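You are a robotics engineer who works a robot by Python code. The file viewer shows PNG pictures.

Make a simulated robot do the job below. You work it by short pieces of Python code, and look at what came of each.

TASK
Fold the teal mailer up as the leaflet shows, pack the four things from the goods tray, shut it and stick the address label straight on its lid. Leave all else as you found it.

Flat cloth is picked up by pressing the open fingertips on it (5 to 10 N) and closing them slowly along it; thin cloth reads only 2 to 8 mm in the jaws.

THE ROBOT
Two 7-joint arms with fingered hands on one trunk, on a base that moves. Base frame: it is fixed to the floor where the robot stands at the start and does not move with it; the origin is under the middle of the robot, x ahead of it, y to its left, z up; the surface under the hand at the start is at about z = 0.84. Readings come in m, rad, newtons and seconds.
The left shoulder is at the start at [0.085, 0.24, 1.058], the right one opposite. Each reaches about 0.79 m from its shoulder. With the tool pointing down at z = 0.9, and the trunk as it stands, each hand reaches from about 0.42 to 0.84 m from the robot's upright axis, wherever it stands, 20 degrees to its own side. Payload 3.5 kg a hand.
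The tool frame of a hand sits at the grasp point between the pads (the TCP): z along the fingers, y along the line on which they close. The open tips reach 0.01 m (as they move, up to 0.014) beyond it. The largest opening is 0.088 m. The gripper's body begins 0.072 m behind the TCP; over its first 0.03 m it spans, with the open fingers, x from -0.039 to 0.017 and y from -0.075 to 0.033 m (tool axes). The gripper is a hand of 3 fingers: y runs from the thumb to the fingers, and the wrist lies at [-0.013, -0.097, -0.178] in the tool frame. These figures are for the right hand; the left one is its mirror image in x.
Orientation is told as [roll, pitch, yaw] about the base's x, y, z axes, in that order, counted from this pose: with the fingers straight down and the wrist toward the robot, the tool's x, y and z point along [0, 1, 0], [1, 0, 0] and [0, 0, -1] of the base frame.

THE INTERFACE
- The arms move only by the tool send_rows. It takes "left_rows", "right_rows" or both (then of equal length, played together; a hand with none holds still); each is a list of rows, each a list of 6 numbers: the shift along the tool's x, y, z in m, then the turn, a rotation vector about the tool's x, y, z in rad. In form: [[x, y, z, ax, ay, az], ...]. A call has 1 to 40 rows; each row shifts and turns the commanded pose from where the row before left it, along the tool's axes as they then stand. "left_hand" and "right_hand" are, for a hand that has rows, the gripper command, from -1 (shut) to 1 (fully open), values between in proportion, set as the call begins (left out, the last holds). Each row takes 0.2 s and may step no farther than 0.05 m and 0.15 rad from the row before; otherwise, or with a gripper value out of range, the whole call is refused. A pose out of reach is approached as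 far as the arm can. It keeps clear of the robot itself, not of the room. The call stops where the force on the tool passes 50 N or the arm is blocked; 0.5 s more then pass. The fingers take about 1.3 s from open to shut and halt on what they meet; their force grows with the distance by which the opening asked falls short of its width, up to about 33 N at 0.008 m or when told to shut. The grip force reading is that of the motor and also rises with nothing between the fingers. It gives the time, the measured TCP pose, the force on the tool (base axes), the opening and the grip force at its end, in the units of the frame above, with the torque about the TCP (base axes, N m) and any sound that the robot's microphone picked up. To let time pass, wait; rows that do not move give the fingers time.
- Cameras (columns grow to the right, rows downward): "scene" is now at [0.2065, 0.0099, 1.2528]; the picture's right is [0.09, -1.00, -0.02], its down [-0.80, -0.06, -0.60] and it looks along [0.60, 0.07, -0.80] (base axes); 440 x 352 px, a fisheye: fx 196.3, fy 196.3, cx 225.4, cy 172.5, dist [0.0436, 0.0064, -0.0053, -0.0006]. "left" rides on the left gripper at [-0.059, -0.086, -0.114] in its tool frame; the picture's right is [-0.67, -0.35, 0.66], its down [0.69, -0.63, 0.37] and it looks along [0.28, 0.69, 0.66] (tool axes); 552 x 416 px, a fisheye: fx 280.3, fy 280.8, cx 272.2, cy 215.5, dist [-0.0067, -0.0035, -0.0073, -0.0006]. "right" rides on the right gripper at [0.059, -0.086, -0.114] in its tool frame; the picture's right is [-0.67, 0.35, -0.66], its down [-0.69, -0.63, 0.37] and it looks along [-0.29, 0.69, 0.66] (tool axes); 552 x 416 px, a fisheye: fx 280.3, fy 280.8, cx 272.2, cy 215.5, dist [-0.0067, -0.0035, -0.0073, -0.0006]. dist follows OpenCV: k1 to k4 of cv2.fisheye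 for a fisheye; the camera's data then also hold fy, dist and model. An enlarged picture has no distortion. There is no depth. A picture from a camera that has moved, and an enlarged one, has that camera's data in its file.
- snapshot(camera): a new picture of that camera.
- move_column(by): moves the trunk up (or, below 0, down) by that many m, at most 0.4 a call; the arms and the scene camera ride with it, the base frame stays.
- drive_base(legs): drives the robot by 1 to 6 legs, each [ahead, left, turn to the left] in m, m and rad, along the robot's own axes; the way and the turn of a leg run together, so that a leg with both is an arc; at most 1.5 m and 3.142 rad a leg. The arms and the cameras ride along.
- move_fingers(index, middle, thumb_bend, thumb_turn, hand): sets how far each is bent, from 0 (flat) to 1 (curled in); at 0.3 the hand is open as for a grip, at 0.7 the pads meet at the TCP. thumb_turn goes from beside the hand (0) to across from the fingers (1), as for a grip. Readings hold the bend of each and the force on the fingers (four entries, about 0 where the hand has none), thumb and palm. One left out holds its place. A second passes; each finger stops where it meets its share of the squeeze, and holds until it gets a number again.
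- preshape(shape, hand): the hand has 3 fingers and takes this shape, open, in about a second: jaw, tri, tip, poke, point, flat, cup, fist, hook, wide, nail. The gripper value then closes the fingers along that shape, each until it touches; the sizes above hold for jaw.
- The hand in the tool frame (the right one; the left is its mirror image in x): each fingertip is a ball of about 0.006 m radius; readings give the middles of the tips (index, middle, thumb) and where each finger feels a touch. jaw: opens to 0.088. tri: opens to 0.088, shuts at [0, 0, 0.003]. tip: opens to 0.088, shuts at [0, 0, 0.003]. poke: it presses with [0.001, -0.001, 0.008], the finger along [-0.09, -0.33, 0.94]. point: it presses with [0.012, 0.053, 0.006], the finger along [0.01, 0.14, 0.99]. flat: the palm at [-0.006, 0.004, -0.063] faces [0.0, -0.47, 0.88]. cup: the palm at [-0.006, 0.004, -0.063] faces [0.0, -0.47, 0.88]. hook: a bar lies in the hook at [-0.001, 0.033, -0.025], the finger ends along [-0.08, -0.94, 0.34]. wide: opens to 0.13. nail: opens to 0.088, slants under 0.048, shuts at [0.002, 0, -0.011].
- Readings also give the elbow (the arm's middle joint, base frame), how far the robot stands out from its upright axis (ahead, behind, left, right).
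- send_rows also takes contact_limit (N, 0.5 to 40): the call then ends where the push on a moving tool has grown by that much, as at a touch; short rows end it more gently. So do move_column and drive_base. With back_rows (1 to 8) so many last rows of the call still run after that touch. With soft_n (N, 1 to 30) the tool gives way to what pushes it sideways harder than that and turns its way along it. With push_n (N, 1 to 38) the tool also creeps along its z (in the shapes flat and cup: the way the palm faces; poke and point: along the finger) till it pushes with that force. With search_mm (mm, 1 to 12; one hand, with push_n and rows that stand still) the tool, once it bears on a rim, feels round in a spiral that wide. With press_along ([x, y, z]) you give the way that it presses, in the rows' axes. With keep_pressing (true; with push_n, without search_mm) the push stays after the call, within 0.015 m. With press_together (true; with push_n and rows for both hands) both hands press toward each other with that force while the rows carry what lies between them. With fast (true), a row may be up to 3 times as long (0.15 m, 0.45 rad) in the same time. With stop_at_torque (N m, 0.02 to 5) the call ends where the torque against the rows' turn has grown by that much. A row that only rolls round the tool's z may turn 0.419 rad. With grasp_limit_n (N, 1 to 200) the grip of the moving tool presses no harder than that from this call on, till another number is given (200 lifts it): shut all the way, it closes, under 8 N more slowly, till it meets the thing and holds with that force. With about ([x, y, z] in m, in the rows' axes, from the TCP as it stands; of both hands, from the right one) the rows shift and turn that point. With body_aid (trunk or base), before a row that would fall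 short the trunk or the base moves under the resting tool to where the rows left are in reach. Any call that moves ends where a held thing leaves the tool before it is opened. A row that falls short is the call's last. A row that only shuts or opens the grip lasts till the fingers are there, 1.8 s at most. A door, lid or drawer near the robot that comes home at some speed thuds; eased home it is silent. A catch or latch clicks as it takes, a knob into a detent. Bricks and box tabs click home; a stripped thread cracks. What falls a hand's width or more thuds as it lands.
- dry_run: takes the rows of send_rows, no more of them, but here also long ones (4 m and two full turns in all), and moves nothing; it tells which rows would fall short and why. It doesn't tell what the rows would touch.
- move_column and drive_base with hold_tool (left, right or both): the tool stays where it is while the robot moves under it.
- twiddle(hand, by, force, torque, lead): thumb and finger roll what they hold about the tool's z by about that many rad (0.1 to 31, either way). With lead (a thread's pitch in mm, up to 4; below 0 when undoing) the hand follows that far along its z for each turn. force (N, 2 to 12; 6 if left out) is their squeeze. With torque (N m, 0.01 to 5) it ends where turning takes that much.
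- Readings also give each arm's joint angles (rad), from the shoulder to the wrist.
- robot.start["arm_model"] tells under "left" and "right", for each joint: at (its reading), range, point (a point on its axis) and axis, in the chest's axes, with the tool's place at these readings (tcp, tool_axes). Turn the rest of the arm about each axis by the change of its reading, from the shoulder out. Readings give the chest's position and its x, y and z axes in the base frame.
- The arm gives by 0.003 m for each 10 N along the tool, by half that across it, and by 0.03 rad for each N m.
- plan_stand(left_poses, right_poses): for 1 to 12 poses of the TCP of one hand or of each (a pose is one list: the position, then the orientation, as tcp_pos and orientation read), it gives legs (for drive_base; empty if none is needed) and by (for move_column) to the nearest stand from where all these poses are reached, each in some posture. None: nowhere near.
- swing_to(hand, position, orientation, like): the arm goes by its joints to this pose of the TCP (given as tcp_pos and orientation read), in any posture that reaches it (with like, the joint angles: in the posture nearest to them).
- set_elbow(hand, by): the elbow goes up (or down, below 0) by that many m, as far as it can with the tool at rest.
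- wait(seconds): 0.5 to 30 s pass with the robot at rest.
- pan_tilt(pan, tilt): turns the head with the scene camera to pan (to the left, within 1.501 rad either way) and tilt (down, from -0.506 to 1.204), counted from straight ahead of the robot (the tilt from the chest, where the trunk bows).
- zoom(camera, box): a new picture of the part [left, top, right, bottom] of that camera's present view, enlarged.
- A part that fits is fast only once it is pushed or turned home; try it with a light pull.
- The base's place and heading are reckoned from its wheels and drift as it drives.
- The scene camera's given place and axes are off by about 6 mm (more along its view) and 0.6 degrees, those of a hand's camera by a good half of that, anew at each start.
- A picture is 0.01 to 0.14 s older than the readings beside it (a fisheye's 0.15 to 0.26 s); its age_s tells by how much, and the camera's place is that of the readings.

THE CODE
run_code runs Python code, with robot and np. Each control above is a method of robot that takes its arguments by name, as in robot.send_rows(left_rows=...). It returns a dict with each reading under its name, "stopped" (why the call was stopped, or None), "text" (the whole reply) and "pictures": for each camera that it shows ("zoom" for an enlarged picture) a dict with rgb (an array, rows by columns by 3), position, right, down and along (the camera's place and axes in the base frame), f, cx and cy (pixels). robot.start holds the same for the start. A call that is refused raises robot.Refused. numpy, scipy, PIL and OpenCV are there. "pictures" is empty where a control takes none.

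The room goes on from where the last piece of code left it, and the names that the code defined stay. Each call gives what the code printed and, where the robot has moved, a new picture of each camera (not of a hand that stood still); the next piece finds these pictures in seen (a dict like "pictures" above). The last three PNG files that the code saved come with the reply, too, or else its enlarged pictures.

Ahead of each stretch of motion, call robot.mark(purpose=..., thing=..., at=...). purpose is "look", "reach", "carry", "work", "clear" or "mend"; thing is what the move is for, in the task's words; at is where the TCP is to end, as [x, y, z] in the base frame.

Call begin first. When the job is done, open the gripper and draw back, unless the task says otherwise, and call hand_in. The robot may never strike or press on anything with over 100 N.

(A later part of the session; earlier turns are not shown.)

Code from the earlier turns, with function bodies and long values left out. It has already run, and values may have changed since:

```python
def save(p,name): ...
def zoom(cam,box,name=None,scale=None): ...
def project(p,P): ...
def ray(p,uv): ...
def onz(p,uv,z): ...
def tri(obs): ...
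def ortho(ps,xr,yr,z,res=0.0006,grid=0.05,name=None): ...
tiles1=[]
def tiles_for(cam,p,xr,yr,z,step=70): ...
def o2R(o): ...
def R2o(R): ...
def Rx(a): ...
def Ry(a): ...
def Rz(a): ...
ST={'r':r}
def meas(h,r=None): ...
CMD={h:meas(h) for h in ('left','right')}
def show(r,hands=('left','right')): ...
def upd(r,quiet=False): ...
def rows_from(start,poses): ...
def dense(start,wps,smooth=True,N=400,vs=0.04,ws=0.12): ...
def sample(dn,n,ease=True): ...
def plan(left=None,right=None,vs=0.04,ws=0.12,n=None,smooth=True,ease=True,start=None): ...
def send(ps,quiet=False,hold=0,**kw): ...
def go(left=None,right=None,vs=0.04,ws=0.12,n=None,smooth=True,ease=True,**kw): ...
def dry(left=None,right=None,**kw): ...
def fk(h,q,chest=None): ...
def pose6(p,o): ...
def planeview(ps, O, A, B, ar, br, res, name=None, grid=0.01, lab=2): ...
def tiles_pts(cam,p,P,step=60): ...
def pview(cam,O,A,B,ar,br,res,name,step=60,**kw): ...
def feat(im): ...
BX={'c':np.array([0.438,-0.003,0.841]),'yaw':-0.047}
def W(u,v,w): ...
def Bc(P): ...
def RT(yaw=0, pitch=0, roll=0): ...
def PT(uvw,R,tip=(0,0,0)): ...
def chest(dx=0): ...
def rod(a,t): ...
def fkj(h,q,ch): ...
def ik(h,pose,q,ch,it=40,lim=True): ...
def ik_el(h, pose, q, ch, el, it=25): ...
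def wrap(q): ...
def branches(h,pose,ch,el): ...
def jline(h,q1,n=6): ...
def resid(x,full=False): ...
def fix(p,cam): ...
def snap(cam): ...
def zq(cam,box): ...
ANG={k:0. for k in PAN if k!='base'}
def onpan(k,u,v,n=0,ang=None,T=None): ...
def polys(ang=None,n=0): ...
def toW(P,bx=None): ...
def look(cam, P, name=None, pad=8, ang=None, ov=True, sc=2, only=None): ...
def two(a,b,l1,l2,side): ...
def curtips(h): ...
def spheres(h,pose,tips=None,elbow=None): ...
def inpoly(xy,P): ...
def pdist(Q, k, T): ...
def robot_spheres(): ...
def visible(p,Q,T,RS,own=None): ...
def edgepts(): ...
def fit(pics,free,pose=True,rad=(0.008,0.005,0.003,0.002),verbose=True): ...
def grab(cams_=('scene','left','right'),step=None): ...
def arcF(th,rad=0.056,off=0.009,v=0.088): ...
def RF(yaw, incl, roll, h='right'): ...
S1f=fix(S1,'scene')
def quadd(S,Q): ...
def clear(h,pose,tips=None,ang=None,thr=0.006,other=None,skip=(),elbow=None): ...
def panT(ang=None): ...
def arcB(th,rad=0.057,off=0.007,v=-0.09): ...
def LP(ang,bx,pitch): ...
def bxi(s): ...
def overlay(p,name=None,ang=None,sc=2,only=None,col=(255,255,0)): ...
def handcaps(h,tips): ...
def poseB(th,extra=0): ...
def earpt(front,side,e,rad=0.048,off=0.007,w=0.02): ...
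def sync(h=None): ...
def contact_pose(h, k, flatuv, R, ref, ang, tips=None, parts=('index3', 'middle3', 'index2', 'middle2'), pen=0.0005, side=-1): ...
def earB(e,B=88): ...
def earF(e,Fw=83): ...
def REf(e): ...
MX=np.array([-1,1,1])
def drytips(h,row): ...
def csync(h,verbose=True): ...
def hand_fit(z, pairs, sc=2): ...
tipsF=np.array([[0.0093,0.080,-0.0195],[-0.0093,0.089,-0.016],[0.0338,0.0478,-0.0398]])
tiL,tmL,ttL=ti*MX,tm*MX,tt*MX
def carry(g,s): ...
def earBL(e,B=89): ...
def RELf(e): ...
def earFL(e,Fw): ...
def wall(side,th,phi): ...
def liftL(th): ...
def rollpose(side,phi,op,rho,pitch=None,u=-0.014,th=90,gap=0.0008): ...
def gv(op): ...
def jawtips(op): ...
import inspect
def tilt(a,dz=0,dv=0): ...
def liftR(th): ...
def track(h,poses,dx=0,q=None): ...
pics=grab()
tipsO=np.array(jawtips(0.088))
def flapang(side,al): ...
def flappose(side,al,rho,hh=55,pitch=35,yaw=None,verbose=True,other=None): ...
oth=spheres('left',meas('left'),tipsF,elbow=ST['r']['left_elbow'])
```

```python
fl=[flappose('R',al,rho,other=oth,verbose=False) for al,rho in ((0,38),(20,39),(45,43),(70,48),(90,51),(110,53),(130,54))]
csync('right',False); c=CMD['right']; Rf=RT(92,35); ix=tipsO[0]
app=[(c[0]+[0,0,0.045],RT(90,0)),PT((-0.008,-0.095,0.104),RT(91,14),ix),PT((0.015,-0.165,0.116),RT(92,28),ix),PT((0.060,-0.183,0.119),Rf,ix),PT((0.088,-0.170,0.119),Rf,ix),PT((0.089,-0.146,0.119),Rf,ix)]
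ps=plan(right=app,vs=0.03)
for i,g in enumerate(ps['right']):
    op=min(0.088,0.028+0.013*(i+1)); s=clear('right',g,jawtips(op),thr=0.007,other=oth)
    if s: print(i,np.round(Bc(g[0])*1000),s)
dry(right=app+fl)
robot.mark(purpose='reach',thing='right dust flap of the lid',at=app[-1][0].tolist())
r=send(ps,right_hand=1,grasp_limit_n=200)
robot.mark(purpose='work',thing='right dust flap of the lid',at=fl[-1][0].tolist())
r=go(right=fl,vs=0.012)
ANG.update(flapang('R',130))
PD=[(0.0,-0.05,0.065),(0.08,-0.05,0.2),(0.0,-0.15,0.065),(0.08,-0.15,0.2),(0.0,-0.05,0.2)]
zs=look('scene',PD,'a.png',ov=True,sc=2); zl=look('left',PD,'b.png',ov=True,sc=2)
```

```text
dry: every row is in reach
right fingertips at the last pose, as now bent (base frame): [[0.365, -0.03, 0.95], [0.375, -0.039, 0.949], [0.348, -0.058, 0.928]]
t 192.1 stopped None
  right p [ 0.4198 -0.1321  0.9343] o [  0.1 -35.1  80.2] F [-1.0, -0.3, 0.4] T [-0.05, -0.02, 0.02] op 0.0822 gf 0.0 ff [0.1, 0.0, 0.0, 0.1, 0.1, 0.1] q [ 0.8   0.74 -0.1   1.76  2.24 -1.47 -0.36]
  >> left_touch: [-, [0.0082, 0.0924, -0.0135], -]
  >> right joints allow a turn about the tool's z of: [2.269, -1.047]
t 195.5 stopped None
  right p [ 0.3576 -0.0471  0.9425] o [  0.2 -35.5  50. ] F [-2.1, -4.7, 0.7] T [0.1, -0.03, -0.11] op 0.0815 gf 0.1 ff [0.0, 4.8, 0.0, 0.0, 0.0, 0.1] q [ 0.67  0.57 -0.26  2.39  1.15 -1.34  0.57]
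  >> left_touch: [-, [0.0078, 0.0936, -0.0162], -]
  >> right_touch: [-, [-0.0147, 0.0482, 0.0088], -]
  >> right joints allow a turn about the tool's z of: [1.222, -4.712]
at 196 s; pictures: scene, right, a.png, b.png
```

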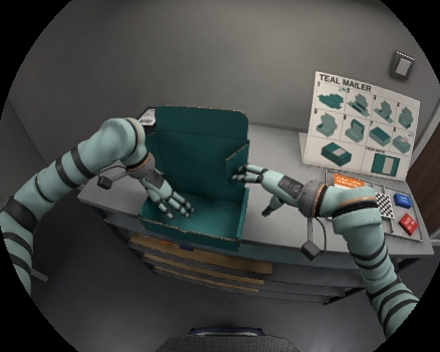

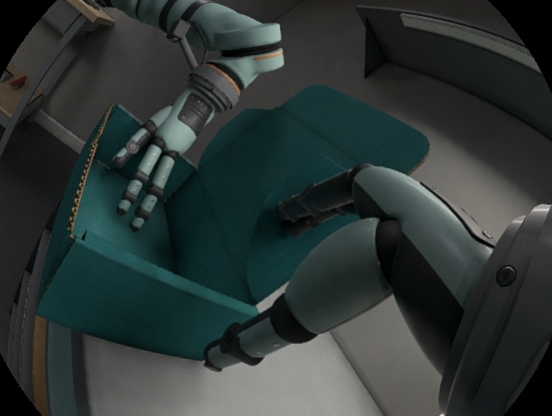

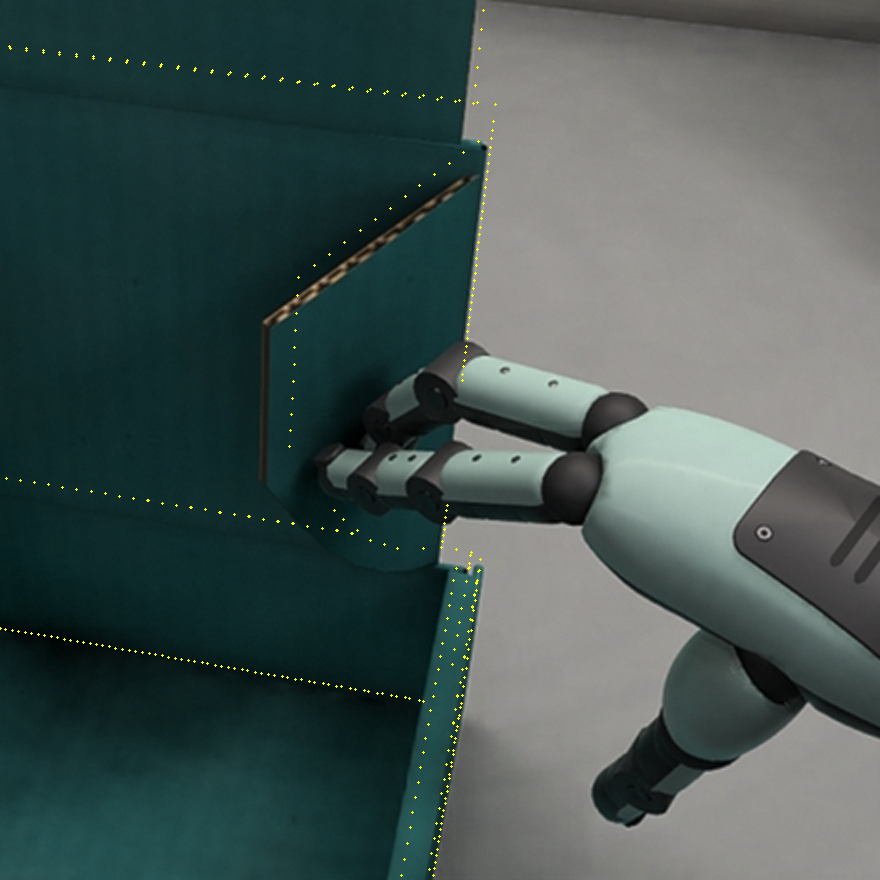

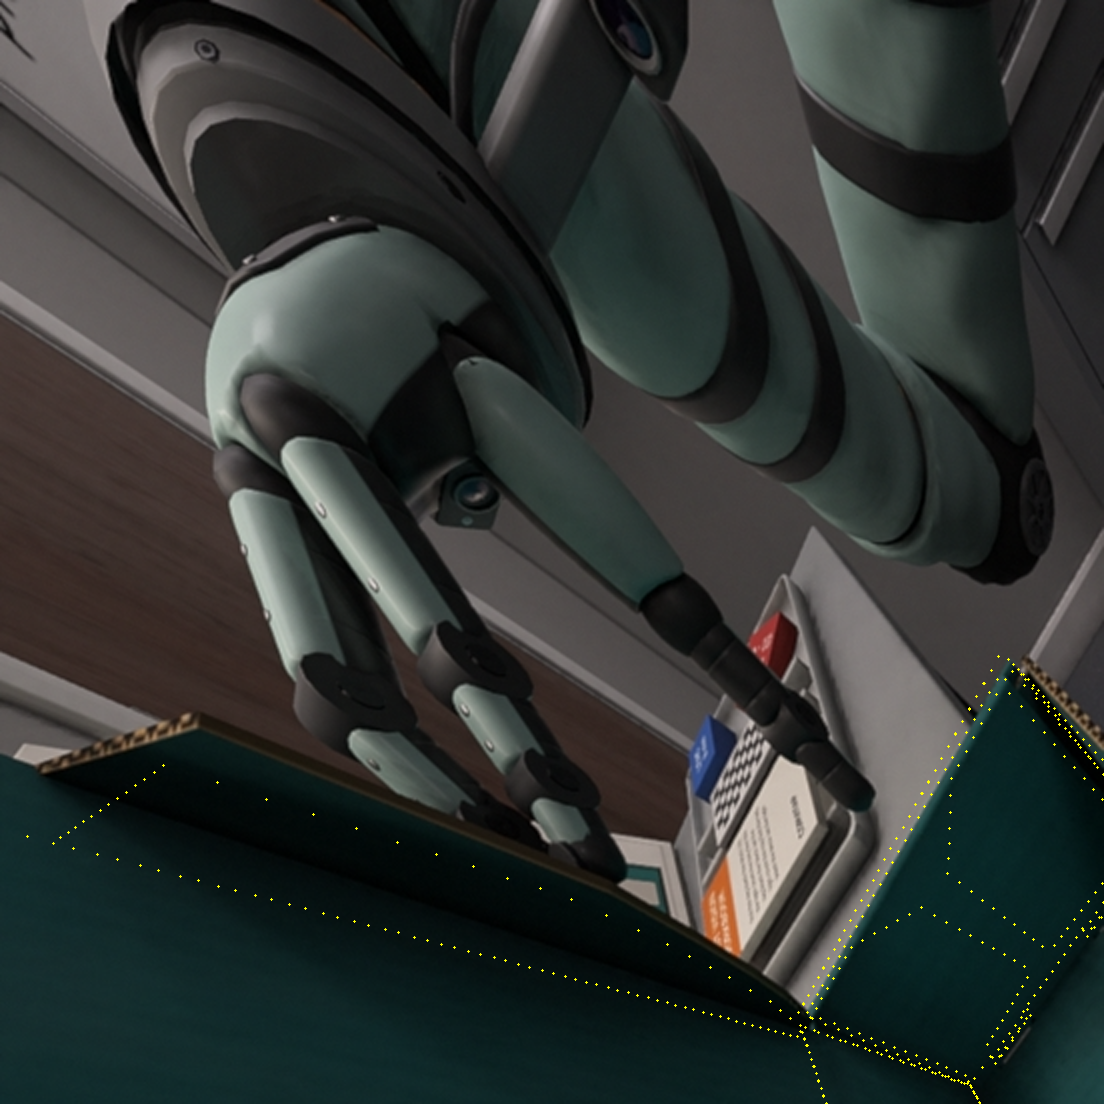

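```python
ANG.update({'B':89,'lid':0,'dR':136})
pics=grab(); fit(pics,['F','B','lid','dR','tuck','dL'],rad=(0.006,0.004,0.003,0.002))
zs=look('scene',PD,'a.png',ov=True,sc=2)
```

```text
fit c [0.3634 0.0728 0.8416] yaw -11.76 {'F': (np.float64(87.5), 219), 'B': (np.float64(91.7), 65), 'lid': (np.float64(-8.5), 0), 'dR': (np.float64(131.4), 98), 'tuck': (np.float64(6.1), 101), 'dL': (np.float64(0.2), 37)} n 1061 inl 0.75
at 196 s; pictures: a.png
```

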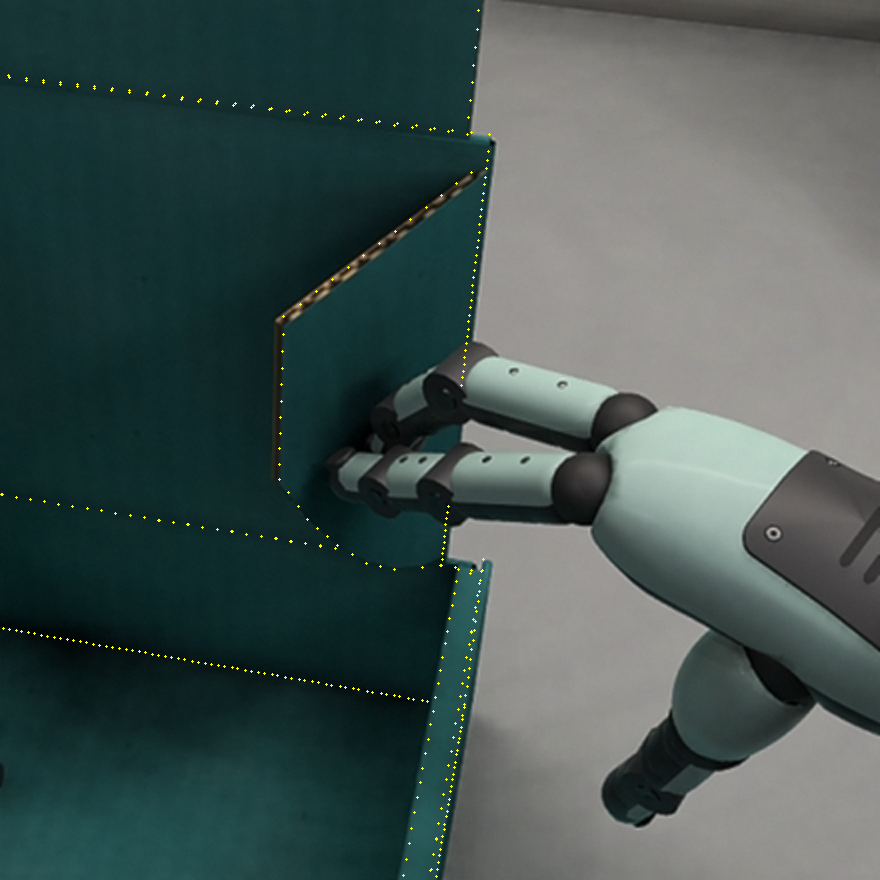

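```python
ANG.update({'B':89,'lid':0,'dR':87,'tuck':0,'dL':0})
csync('right',False); csync('left',False)
tipsS=np.array(jawtips(0.0))
back=[flappose('R',110,53,verbose=False),flappose('R',85,52,verbose=False,yaw=66),PT((0.006,-0.127,0.117),RT(62,32),ix),PT((-0.018,-0.126,0.118),RT(58,28),ix)]
RHr=RT(35,4); holdR=PT((-0.004,-0.012,0.011),RHr)
toHold=[PT((-0.040,-0.105,0.112),RT(48,16)),PT((-0.022,-0.045,0.085),RT(38,7)),PT((-0.006,-0.016,0.04),RHr),holdR]
cL=CMD['left']
outL=[(cL[0]+[0,0,0.035],cL[1]),PT((0.004,0.06,0.095),RF(-84,40,0,'left'),tmL),PT((0.0,0.14,0.122),RF(-82,18,0,'left'),tmL),PT((0.012,0.175,0.160),RT(-82,25),tmL)]
ps=plan(left=outL,right=toHold,vs=0.03,start={'left':cL,'right':back[-1]})
n=len(ps['left']); print(n)
for i,(a_,b_) in enumerate(zip(ps['left'],ps['right'])):
    op=max(0,0.088-0.0135*(i+1))
    s1=clear('left',a_,tipsF,thr=0.007); s2=clear('right',b_,jawtips(op),thr=0.007,other=spheres('left',a_,tipsF))
    if s1 or s2: print(i,'L',s1,'| R',s2)
print(Bc(outL[-1][0]+(tipsO*MX)@outL[-1][1].T)*1000, clear('left',outL[-1],tipsO))
for g in back: print(clear('right',g,tipsO))
dry(left=outL,right=back+toHold)
```

```text
11
0 L middle3/base 2, middle3/table 4 | R 
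10 L  | R thumb2/base 1, index3/base 2, middle3/base 2, thumb2/table 3, index3/table 4, middle3/table 4
[[ -6.4598 201.4188 127.4036]
 [  8.5593 201.6864 126.8396]
 [-13.8198 291.8938  85.8879]] 
index2/dR -7, middle2/dR -7, middle3/dR -6, index1/dR -2, index3/dR 1
index3/dR 1, index2/dR 5


dry: left hand would fall short: row 11 (row 11: joint 5 at its end (1 is at the shoulder); short by 0.007 m and 0.052 rad; another posture of the arm reaches the last pose; with body_aid the robot looks for a place from which the rows are in reach)
right hand would fall short: row 3, 4 (row 3: joint 4 at its end (1 is at the shoulder); short by 0.008 m and 0.035 rad; another posture of the arm reaches the last pose; with body_aid the robot looks for a place from which the rows are in reach)
left fingertips at the last pose, as now bent (base frame): [[0.393, 0.253, 1.002], [0.411, 0.243, 1.004], [0.37, 0.293, 1.004]]
right fingertips at the last pose, as now bent (base frame): [[0.398, 0.084, 0.853], [0.405, 0.072, 0.852], [0.312, 0.042, 0.849]]
at 196 s; pictures: scene
```

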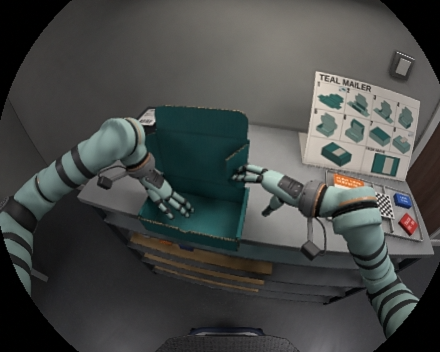

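```python
def dq(**kw):
    ps=plan(**kw)
    if len(next(iter(ps.values())))>40: ps=plan(n=40,**kw)
    t=robot.dry_run(**{h+'_rows':rows_from(CMD[h],p) for h,p in ps.items()})['text']
    return ' | '.join(l[:170] for l in t.split('\n') if 'fingertips' not in l)
back=[flappose('R',110,53,verbose=False,yaw=68,pitch=30),flappose('R',85,52,verbose=False,yaw=70,pitch=24),PT((0.006,-0.126,0.117),RT(68,19),ix),PT((-0.016,-0.122,0.118),RT(62,14),ix)]
toHold=[PT((-0.034,-0.100,0.105),RT(50,8)),PT((-0.020,-0.045,0.085),RT(40,5)),PT((-0.006,-0.016,0.04),RHr),holdR]
print(dq(right=back+toHold))
ixL=ix*MX
for yw,pt in ((80,20),(72,25),(72,15),(65,25),(65,35)):
    Rl=RT(-yw,pt)
    outL=[(cL[0]+[0,0,0.035],cL[1]),PT((0.004,0.06,0.095),RF(-82,42,0,'left'),tmL),PT((0.005,0.20,0.118),Rl,ixL)]
    appL=[PT((0.055,0.19,0.119),Rl,ixL),PT((0.088,0.172,0.119),Rl,ixL),PT((0.089,0.146,0.119),Rl,ixL)]
    flL=[flappose('L',al,rho,verbose=False,pitch=pt,yaw=np.interp(al,[0,60,130],[yw,yw,62])) for al,rho in ((0,38),(20,39),(45,43),(70,48),(90,51),(110,53),(130,54))]
    print(yw,pt,dq(left=outL+appL+flL))
```

```text
every row is in reach
80 20 every row is in reach
72 25 every row is in reach
72 15 every row is in reach
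65 25 every row is in reach
65 35 every row is in reach
at 196 s; pictures: scene
```

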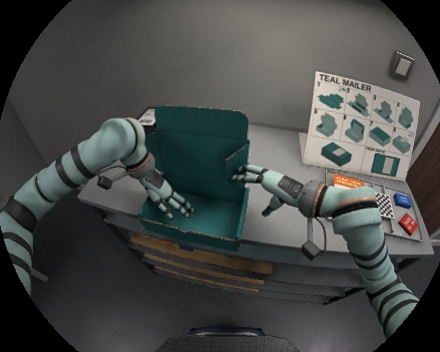

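```python
Rl=RT(-78,25)
outL=[(cL[0]+[0,0,0.04],cL[1]),PT((0.004,0.06,0.098),RF(-82,42,0,'left'),tmL),PT((0.005,0.20,0.118),Rl,ixL)]
robot.mark(purpose='clear',thing='right dust flap of the lid',at=back[-1][0].tolist())
r=go(right=back,vs=0.016,quiet=True)
ps=plan(left=outL,right=toHold,vs=0.03)
for i,(a_,b_) in enumerate(zip(ps['left'],ps['right'])):
    op=max(0,0.088-0.0135*(i+1))
    s1=clear('left',a_,tipsF,thr=0.007); s2=clear('right',b_,jawtips(op),thr=0.007,other=spheres('left',a_,tipsF))
    if s1 or s2: print(i,'L',s1,'| R',s2)
pics=grab(); fit(pics,['F','B','lid','dR','tuck','dL'],rad=(0.006,0.004,0.003,0.002))
zs=look('scene',PD,'a.png',ov=True,sc=2); print(len(ps['left']))
```

```text
off right [ 0.0019 -0.001  -0.0005] 0.005
0 L middle3/base 3, middle3/table 5 | R 
10 L  | R thumb2/base 1, index3/base 2, middle3/base 2, thumb2/table 3, index3/table 4, middle3/table 4
fit c [0.3636 0.0715 0.8416] yaw -11.47 {'F': (np.float64(86.7), 221), 'B': (np.float64(88.9), 68), 'lid': (np.float64(-1.2), 0), 'dR': (np.float64(89.8), 117), 'tuck': (np.float64(7.7), 106), 'dL': (np.float64(-0.2), 31)} n 1113 inl 0.80
11
at 198 s; pictures: scene, right, a.png
```

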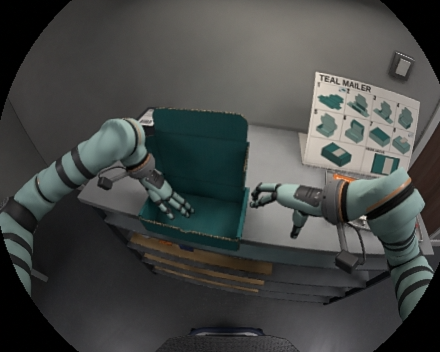

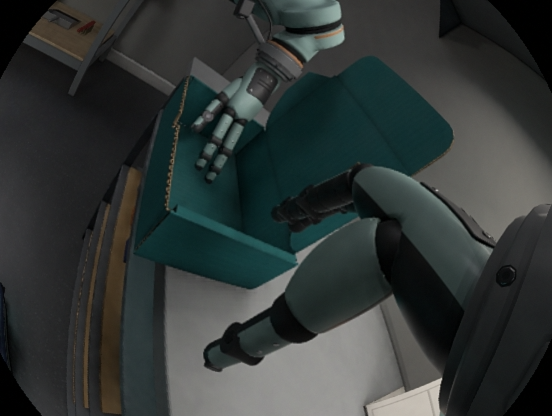

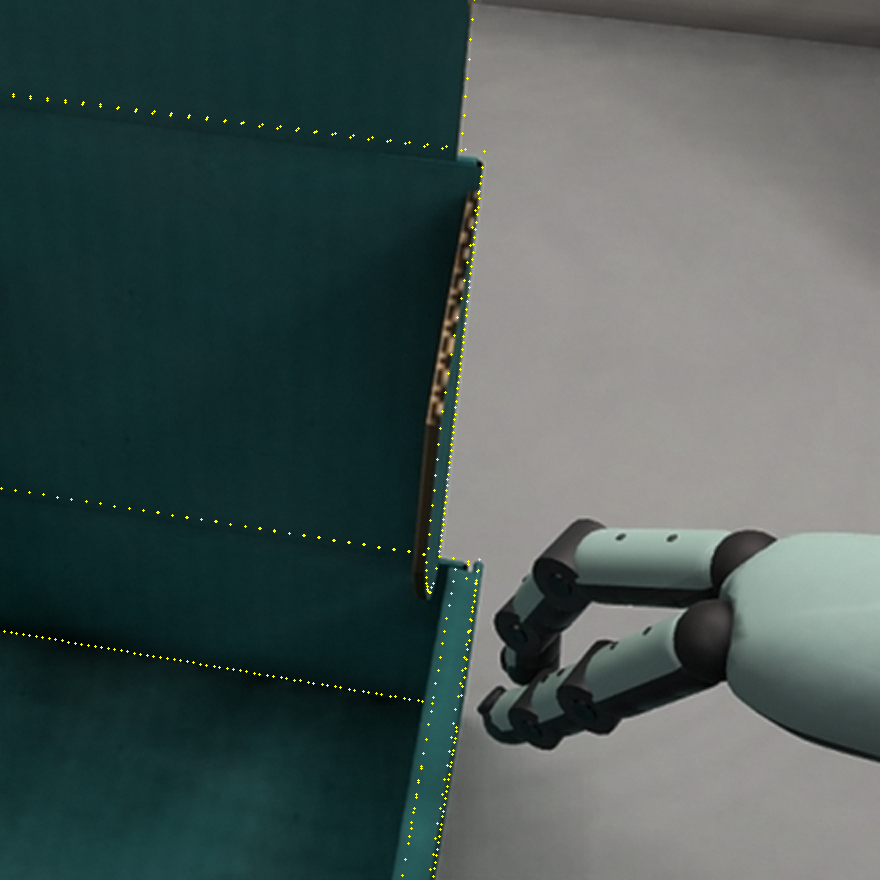

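```python
csync('left',False); cL=CMD['left']; outL[0]=(cL[0]+[0,0,0.04],cL[1])
ps=plan(left=outL,right=toHold,vs=0.03)
robot.mark(purpose='reach',thing='left dust flap (right hand holds the base)',at=outL[-1][0].tolist())
r=send(ps,right_hand=-1,grasp_limit_n=200)
robot.mark(purpose='work',thing='hold the mailer base down',at=W(-0.004,-0.012,0.008).tolist())
r=go(right=[PT((-0.004,-0.012,0.007),RHr)],n=2,hold=2,push_n=18,keep_pressing=True,press_along=(RHr.T@[0,0,-1]).tolist())
r=upd(robot.preshape(shape='jaw',hand='left'))
ANG.update({'tuck':2,'lid':0})
pics=grab(); fit(pics,['F','B','lid','dR','dL'],rad=(0.010,0.006,0.004,0.003,0.002))
PB=[(-0.07,-0.12,0),(0.07,-0.12,0.2),(-0.07,0.17,0),(0.07,0.17,0.2)]
zs=look('scene',PB,'a.png',ov=True,sc=2)
```

```text
t 201.2 stopped None
  left p [0.4143 0.3123 0.9389] o [  0.  -25.1 -90. ] F [0.0, -0.5, 0.3] T [-0.02, 0.01, 0.0] op 0.0806 gf 0.0 ff [0.0, 0.1, 0.0, 0.1, 0.1, 0.0] q [ 0.87  1.13 -0.18  1.34  2.86 -1.99 -0.57]
  right p [0.3584 0.0622 0.8552] o [-0.2 -3.7 23.5] F [-1.6, -0.2, 4.1] T [-0.02, 0.11, 0.0] op 0.026 gf 0.1 ff [0.0, 0.0, 0.0, 0.1, 5.0, 0.1] q [ 1.23  0.37 -0.92  2.01  1.19 -2.1   1.76]
  >> right_touch: [-, -, [0.0036, -0.0204, 0.0113]]
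  >> left joints allow a turn about the tool's z of: [0.0, -3.142]
  >> right joints allow a turn about the tool's z of: [0.524, -2.967]
  off right [0.0014 0.0003 0.0026] 0.009
t 202.6 stopped None
  right p [0.3603 0.0613 0.8516] o [ 0.1 -4.9 23.4] F [3.1, 1.4, 11.6] T [0.24, -0.39, 0.02] op 0.0157 gf 32.9 ff [12.3, 0.0, 0.1, 0.0, 0.0, 0.0] q [ 1.21  0.37 -0.92  2.02  1.14 -2.07  1.74]
  >> right_touch: [[0.0077, 0.0331, 0.0109], -, -]
  >> right joints allow a turn about the tool's z of: [0.524, -2.967]
  off right [0.0003 0.0002 0.0034] 0.014
t 203.6 stopped None
  left p [0.4145 0.3121 0.9389] o [ -0.1 -25.  -89.8] F [0.4, 0.6, -0.1] T [0.03, -0.02, -0.03] op 0.0831 gf 0.1 ff [0.1, 0.1, 0.1, 0.0, 0.1, 0.0] q [ 0.87  1.13 -0.18  1.34  2.86 -1.99 -0.57]
  right p [0.3608 0.0612 0.8517] o [ 0.1 -4.9 23.3] F [3.2, 1.3, 13.0] T [0.31, -0.38, -0.07] op 0.0153 gf 33.0 ff [13.1, 0.0, 0.1, 0.0, 0.0, 0.0] q [ 1.21  0.37 -0.92  2.02  1.14 -2.07  1.74]
  >> right_touch: [[0.0068, 0.0321, 0.0112], -, -]
fit c [0.3618 0.0766 0.8416] yaw -12.23 {'F': (np.float64(87.6), 135), 'B': (np.float64(88.0), 41), 'lid': (np.float64(1.8), 0), 'dR': (np.float64(92.1), 65), 'dL': (np.float64(2.3), 41)} n 814 inl 0.81
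at 208 s; pictures: scene, right, left, a.png
```

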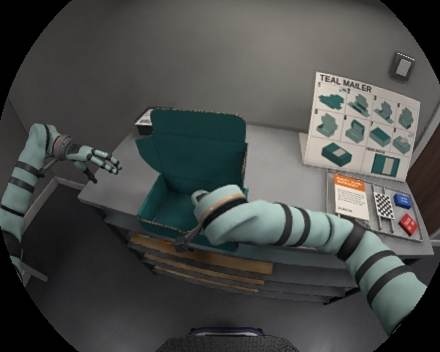

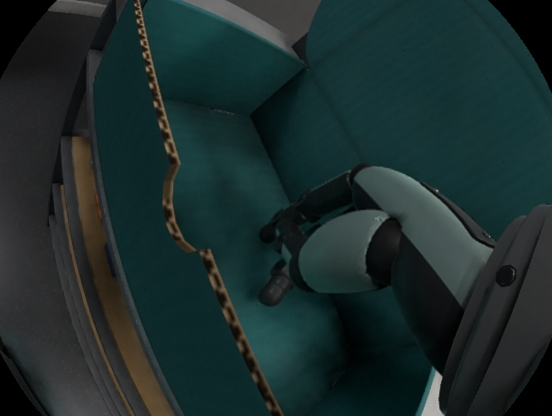

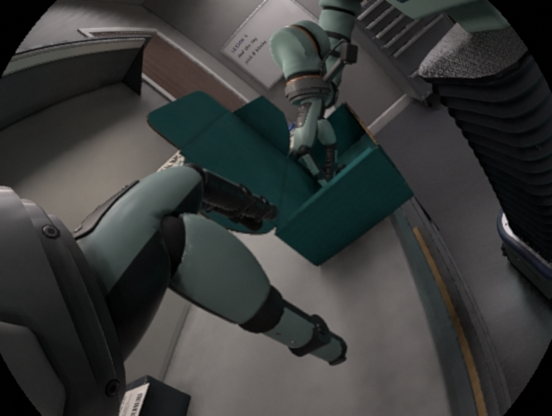

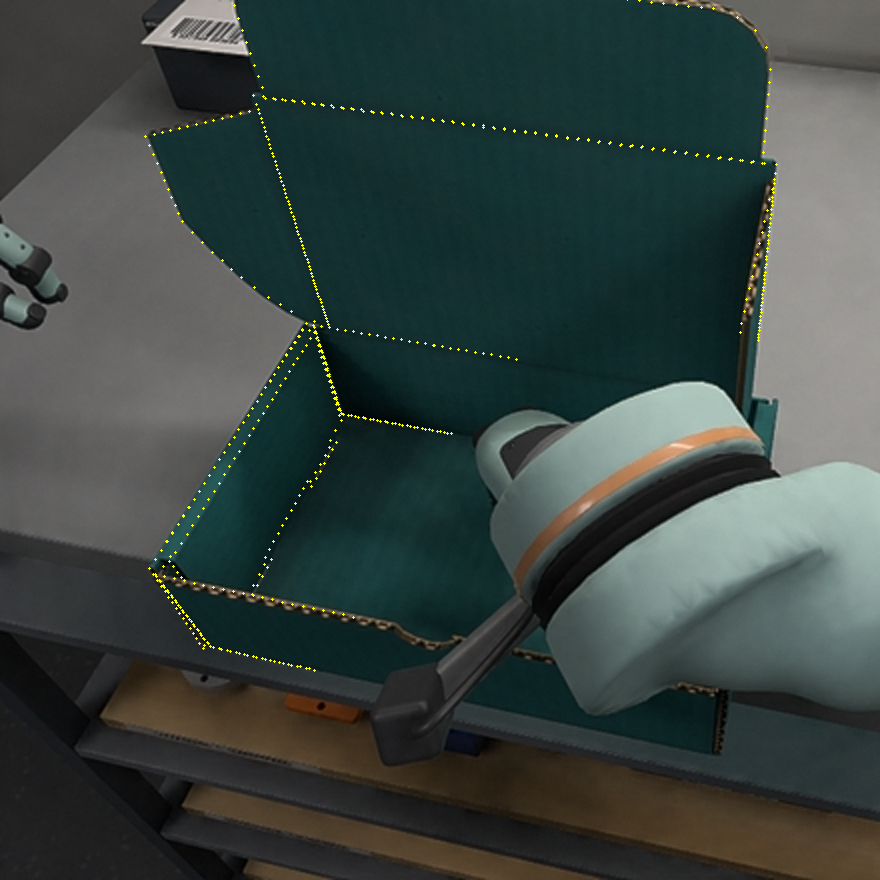

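```python
csync('left',False); Rl=RT(-76,24)
oth=spheres('right',meas('right'),np.array(ST['r']['right_fingertips']),elbow=ST['r']['right_elbow'])
appL=[PT((0.055,0.19,0.119),Rl,ixL),PT((0.088,0.172,0.119),Rl,ixL),PT((0.089,0.146,0.119),Rl,ixL)]
flL=[flappose('L',al,rho,pitch=24+al/130*8,yaw=np.interp(al,[0,60,130],[76,76,62]),other=oth) for al,rho in ((0,38),(20,39),(45,43),(70,48),(90,51),(110,53),(130,54))]
print([clear('left',g,tipsO) for g in appL])
t=dq(left=appL+flL); print(t)
if 'short' not in t:
    robot.mark(purpose='reach',thing='left dust flap of the lid',at=appL[-1][0].tolist())
    r=go(left=appL,vs=0.025)
    robot.mark(purpose='work',thing='left dust flap of the lid',at=flL[-1][0].tolist())
    r=go(left=flL,vs=0.012); show(r,('right',))
    ANG.update({'B':90,'lid':-4,'dL':131})
    pics=grab(); fit(pics,['F','B','lid','dR','dL','tuck'],rad=(0.006,0.004,0.003,0.002))
    zs=look('scene',PB,'a.png',ov=True,sc=2)
```

```text
0 tips [ 82. 141. 119.] h,rho,n [[55.0, 38.0, -12.0], [55.0, 40.0, -27.0]] | index1/dL -2, index2/dL -1, index3/dL 3
20 tips [ 49. 142. 117.] h,rho,n [[55.0, 39.0, -7.0], [52.0, 36.0, -22.0]] | index3/dL -1, index2/dL 1, index1/dL 4
45 tips [ 28. 138. 112.] h,rho,n [[55.0, 43.0, -7.0], [51.0, 34.0, -19.0]] | index3/dL -1, index2/dL 2
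70 tips [ 17. 126. 113.] h,rho,n [[55.0, 48.0, -7.0], [53.0, 35.0, -15.0]] | index3/dL -1, index2/dL 2, middle3/dL 7
90 tips [ 16. 109. 118.] h,rho,n [[55.0, 51.0, -7.0], [54.0, 36.0, -11.0]] | index3/dL -1, index2/dL 3, middle3/dL 3
110 tips [ 24.  92. 124.] h,rho,n [[55.0, 53.0, -8.0], [56.0, 38.0, -7.0]] | middle3/dL -1, index3/dL 0, index2/dL 4, middle2/dL 7
130 tips [ 33.  77. 127.] h,rho,n [[55.0, 54.0, -12.0], [57.0, 40.0, -7.0]] | middle3/dL -1, index3/dL 4, middle2/dL 7
['', '', '']
every row is in reach
t 212.1 stopped None
  left p [0.48   0.2422 0.9435] o [  0.2 -23.8 -88.3] F [0.1, -0.5, -0.4] T [-0.01, -0.01, 0.02] op 0.0868 gf 0.1 ff [0.0, 0.1, 0.0, 0.0, 0.1, 0.0] q [ 1.13  0.94 -0.3   1.17  2.64 -1.91 -0.54]
  >> right_touch: [[0.007, 0.0321, 0.0104], -, -]
  >> left joints allow a turn about the tool's z of: [0.349, -3.491]
  off left [-0.0036 -0.0039  0.0016] 0.005
t 215.3 stopped None
  left p [0.4017 0.1834 0.9452] o [ -0.2 -32.2 -74. ] F [-2.6, 4.3, 0.0] T [-0.11, -0.02, 0.05] op 0.0867 gf 0.1 ff [0.0, 4.3, 0.1, 0.1, 0.0, 0.0] q [ 0.7   0.98 -0.09  1.87  2.29 -1.32 -0.36]
  >> left_touch: [-, [0.0117, 0.051, 0.01], -]
  >> right_touch: [[0.007, 0.024, 0.0034], -, -]
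  >> left joints allow a turn about the tool's z of: [1.047, -2.269]
  off left [-0.0024 -0.0037  0.0019] 0.005
t 215.3 stopped None
  right p [0.359  0.0608 0.8501] o [ 0.2 -5.  23.2] F [-0.8, -0.4, 17.0] T [0.31, -0.35, -0.01] op 0.004 gf 32.9 ff [32.8, 0.0, 0.0, 0.0, 0.0, 0.0] q [ 1.21  0.38 -0.93  2.02  1.13 -2.06  1.74]
  >> left_touch: [-, [0.0117, 0.051, 0.01], -]
  >> right_touch: [[0.007, 0.024, 0.0034], -, -]
  >> left joints allow a turn about the tool's z of: [1.047, -2.269]
fit c [0.3595 0.0739 0.8416] yaw -10.76 {'F': (np.float64(85.1), 41), 'B': (np.float64(91.1), 27), 'lid': (np.float64(-7.4), 0), 'dR': (np.float64(87.7), 44), 'dL': (np.float64(134.7), 66), 'tuck': (np.float64(26.5), 37)} n 482 inl 0.74
at 215 s; pictures: scene, right, left, a.png
```

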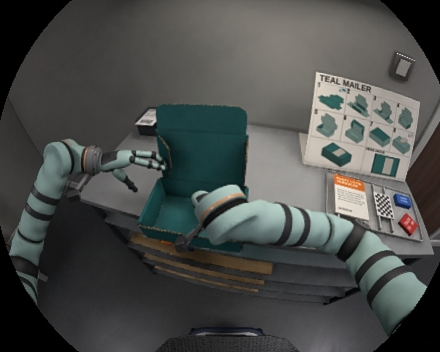

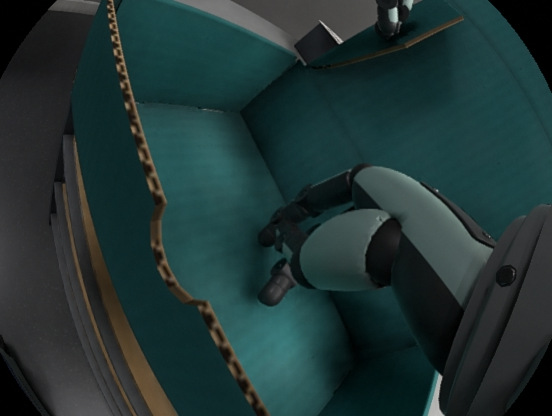

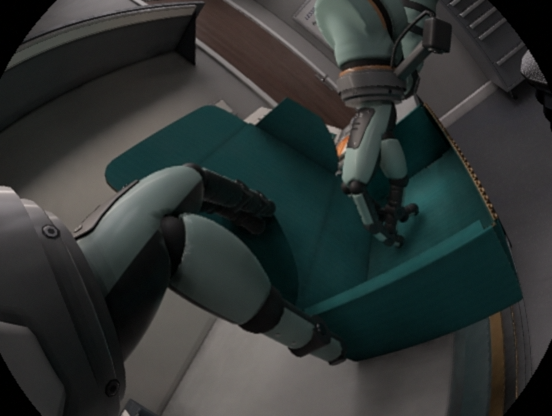

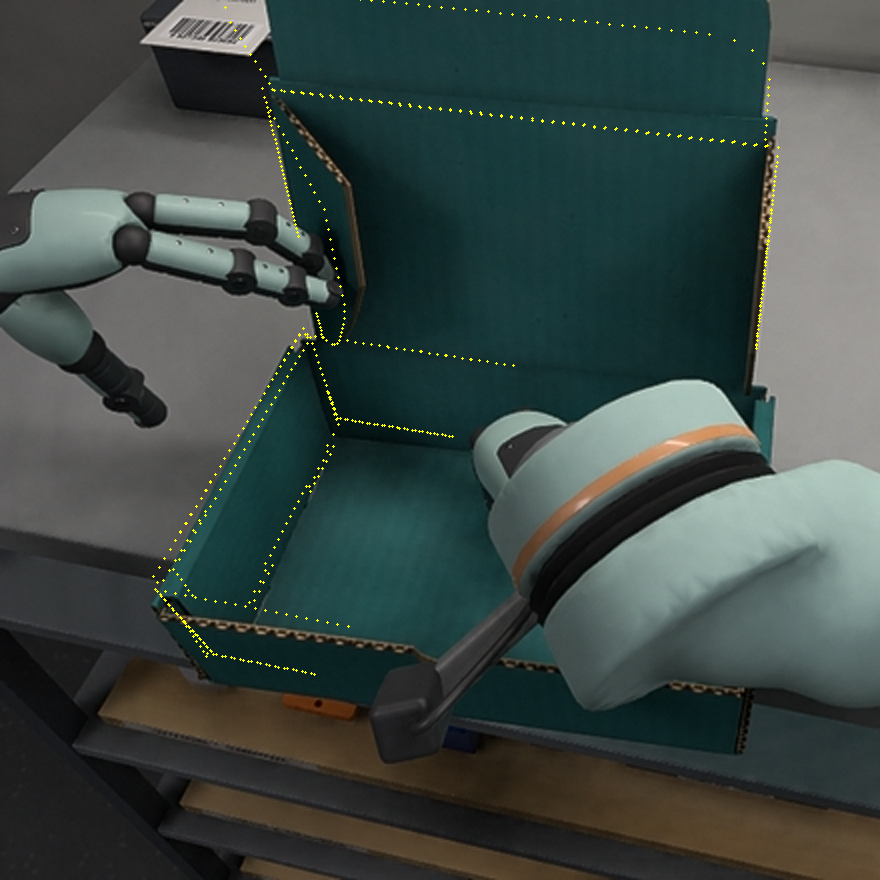

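```python
ANG.update({'B':89,'lid':-10,'dL':128,'dR':91,'tuck':2,'F':87})
hand_fit(zs,[((738,750),(-0.068,-0.111,0)),((745,690),(-0.070,-0.111,0.065)),((165,612),(-0.070,0.111,0.065)),((336,436),(0.066,0.1065,0)),((212,680),(-0.068,0.111,0))])
fit(pics,['F','B','lid','dR','dL','tuck'],rad=(0.006,0.004,0.003,0.002))
zs=look('scene',PB,'a.png',ov=True,sc=2); overlay(snap('right'),'b.png',None,2,None)
```

```text
hand fit [0.3542 0.071 ] -7.482376314859616 [-1.9  3.2  1.1 -3.1 -3.2 -1.4  0.2 -0.4  4.1  2. ]
fit c [0.3537 0.0723 0.8416] yaw -7.50 {'F': (np.float64(87.1), 134), 'B': (np.float64(82.7), 44), 'lid': (np.float64(-4.4), 0), 'dR': (np.float64(88.6), 76), 'dL': (np.float64(118.9), 66), 'tuck': (np.float64(2.1), 104)} n 749 inl 0.86
at 215 s; pictures: a.png, b.png
```

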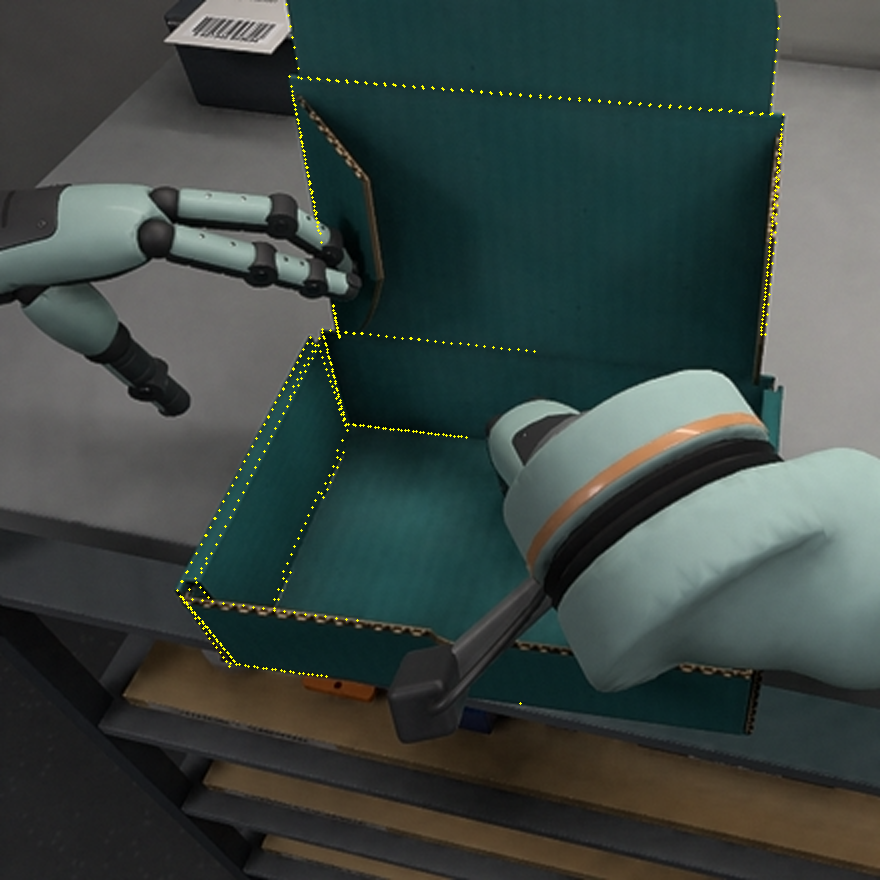

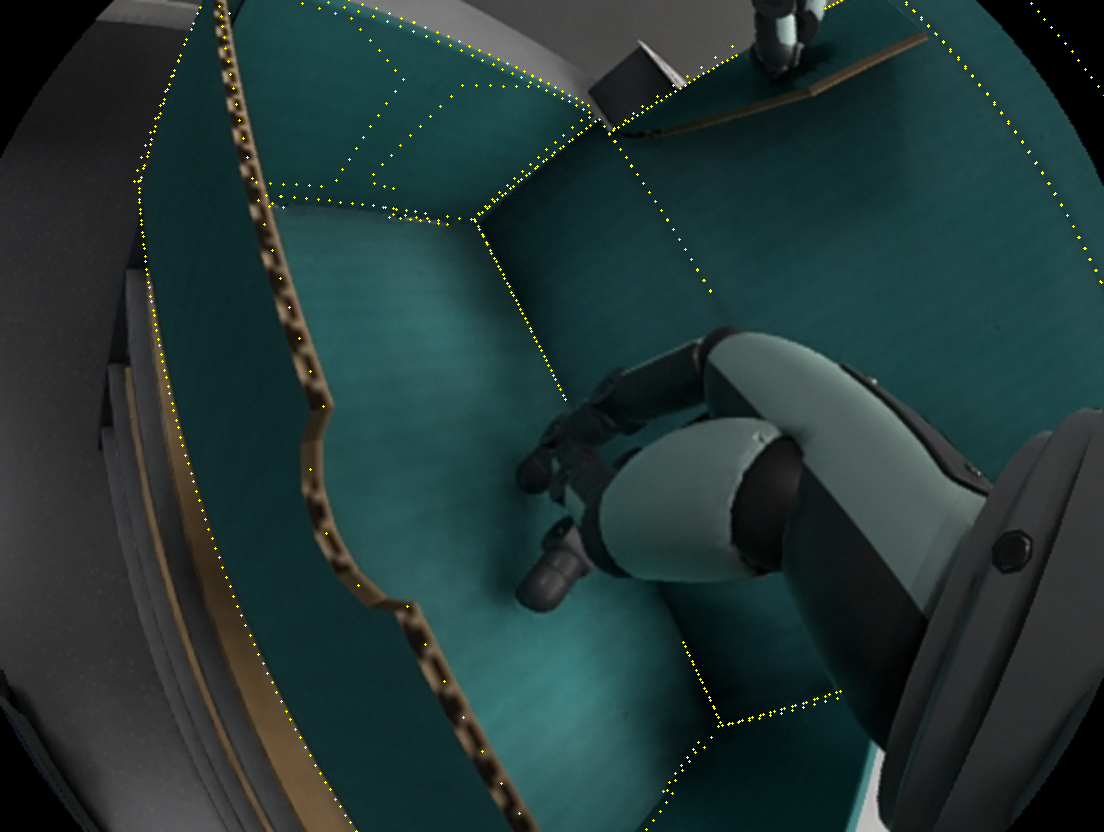

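```python
csync('left'); c=CMD['left']
g=(c[0]+Rz(BX['yaw'])@np.array([0.002,-0.0095,0]),c[1])
robot.mark(purpose='work',thing='left dust flap of the lid',at=g[0].tolist())
r=go(left=[g],n=2)
ANG.update({'dL':130})
pics=grab(); fit(pics,['F','B','lid','dR','dL','tuck'],rad=(0.005,0.003,0.002))
zs=look('scene',PB,'a.png',ov=True,sc=2)
print(ST['r']['right_fingertips'])
```

```text
left cmd shift [-0.0026 -0.0052  0.0011] rot [ 0.0001 -0.0002  0.0004] vs measured [-0.0002 -0.0015 -0.0008]
t 216.2 stopped None
  left p [0.4002 0.1751 0.9471] o [ -0.1 -32.5 -74. ] F [-2.5, 8.1, 2.4] T [-0.26, -0.13, 0.12] op 0.086 gf 0.1 ff [0.0, 8.0, 0.0, 0.0, 0.1, 0.1] q [ 0.71  0.97 -0.1   1.88  2.26 -1.3  -0.34]
  >> left_touch: [-, [0.0131, 0.0509, 0.0091], -]
  >> right_touch: [[0.0069, 0.0244, 0.0022], -, -]
  >> left joints allow a turn about the tool's z of: [1.047, -2.269]
  off left [-0.0021  0.0029  0.0027] 0.01
fit c [0.3545 0.0717 0.8416] yaw -8.07 {'F': (np.float64(86.7), 129), 'B': (np.float64(84.6), 47), 'lid': (np.float64(-11.7), 0), 'dR': (np.float64(89.2), 77), 'dL': (np.float64(121.8), 63), 'tuck': (np.float64(3.1), 86)} n 762 inl 0.86
[[0.0043, 0.0227, 0.0026], [-0.0091, -0.0104, -0.0043], [0.0032, 0.0226, -0.0127]]
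at 216 s; pictures: scene, left, a.png
```

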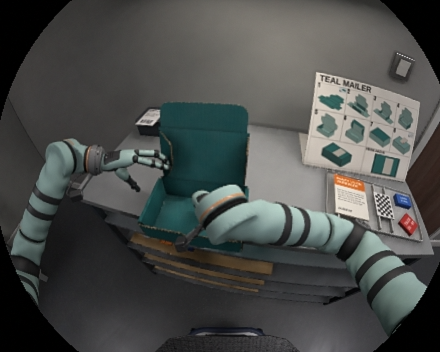

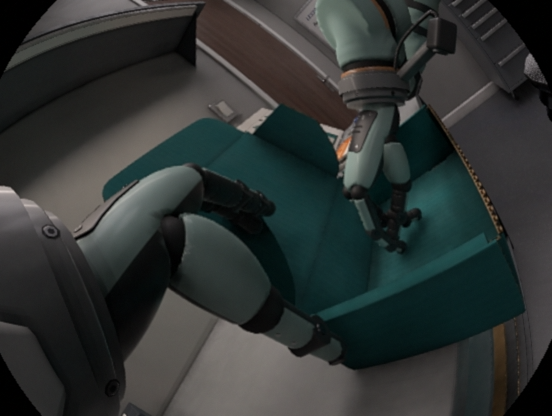

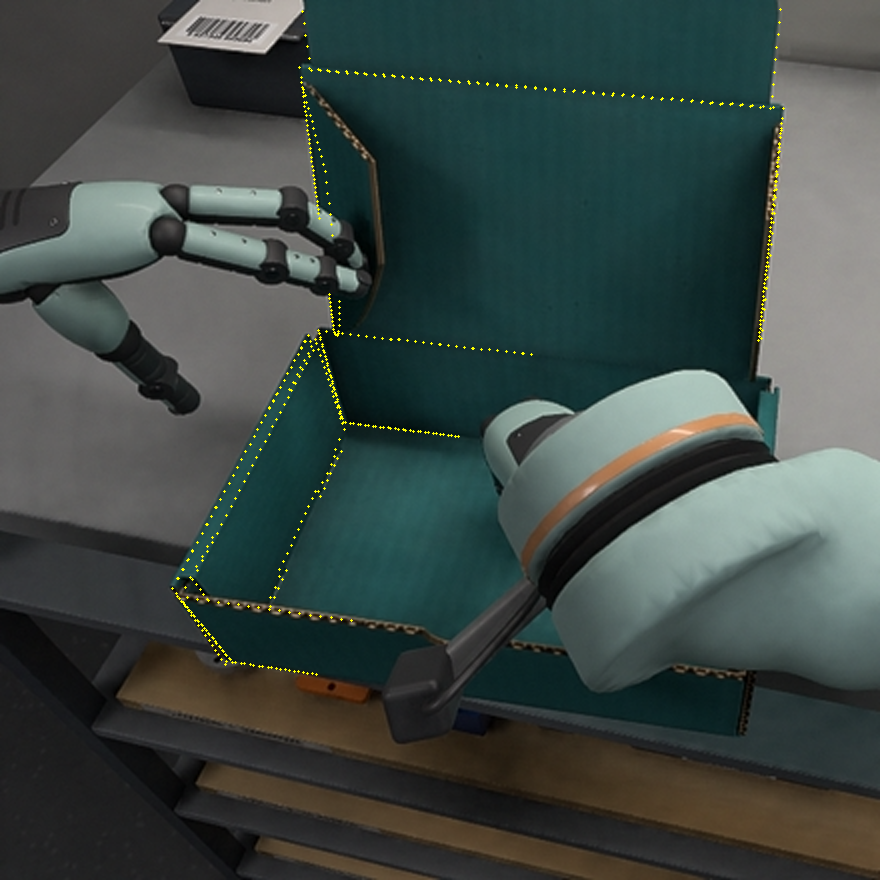

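```python
g=meas('left'); T=panT()
Q=Bc(g[0]+np.vstack([np.array(ST['r']['left_fingertips'])[:2],[[0.0131,0.0509,0.0091]]])@g[1].T); Fl=(Q-T['dL'][1])@T['dL'][0]*1000
print(Q*1000); print(np.c_[Fl[:,0]-132,Fl[:,1]-103,Fl[:,2]])
look('right',[(0.02,0.05,0.06),(0.09,0.11,0.06),(0.03,0.05,0.19),(0.1,0.12,0.19)],'a.png',ov=True,sc=2);
```

```text
[[ 43.5069  67.8532 131.1487]
 [ 57.4743  73.846  129.482 ]
 [ 62.2405  70.5072 125.1883]]
[[55.6498 59.3835  3.6819]
 [58.1667 44.4616  5.8692]
 [55.4654 41.2709 11.7703]]
at 216 s; pictures: a.png
```

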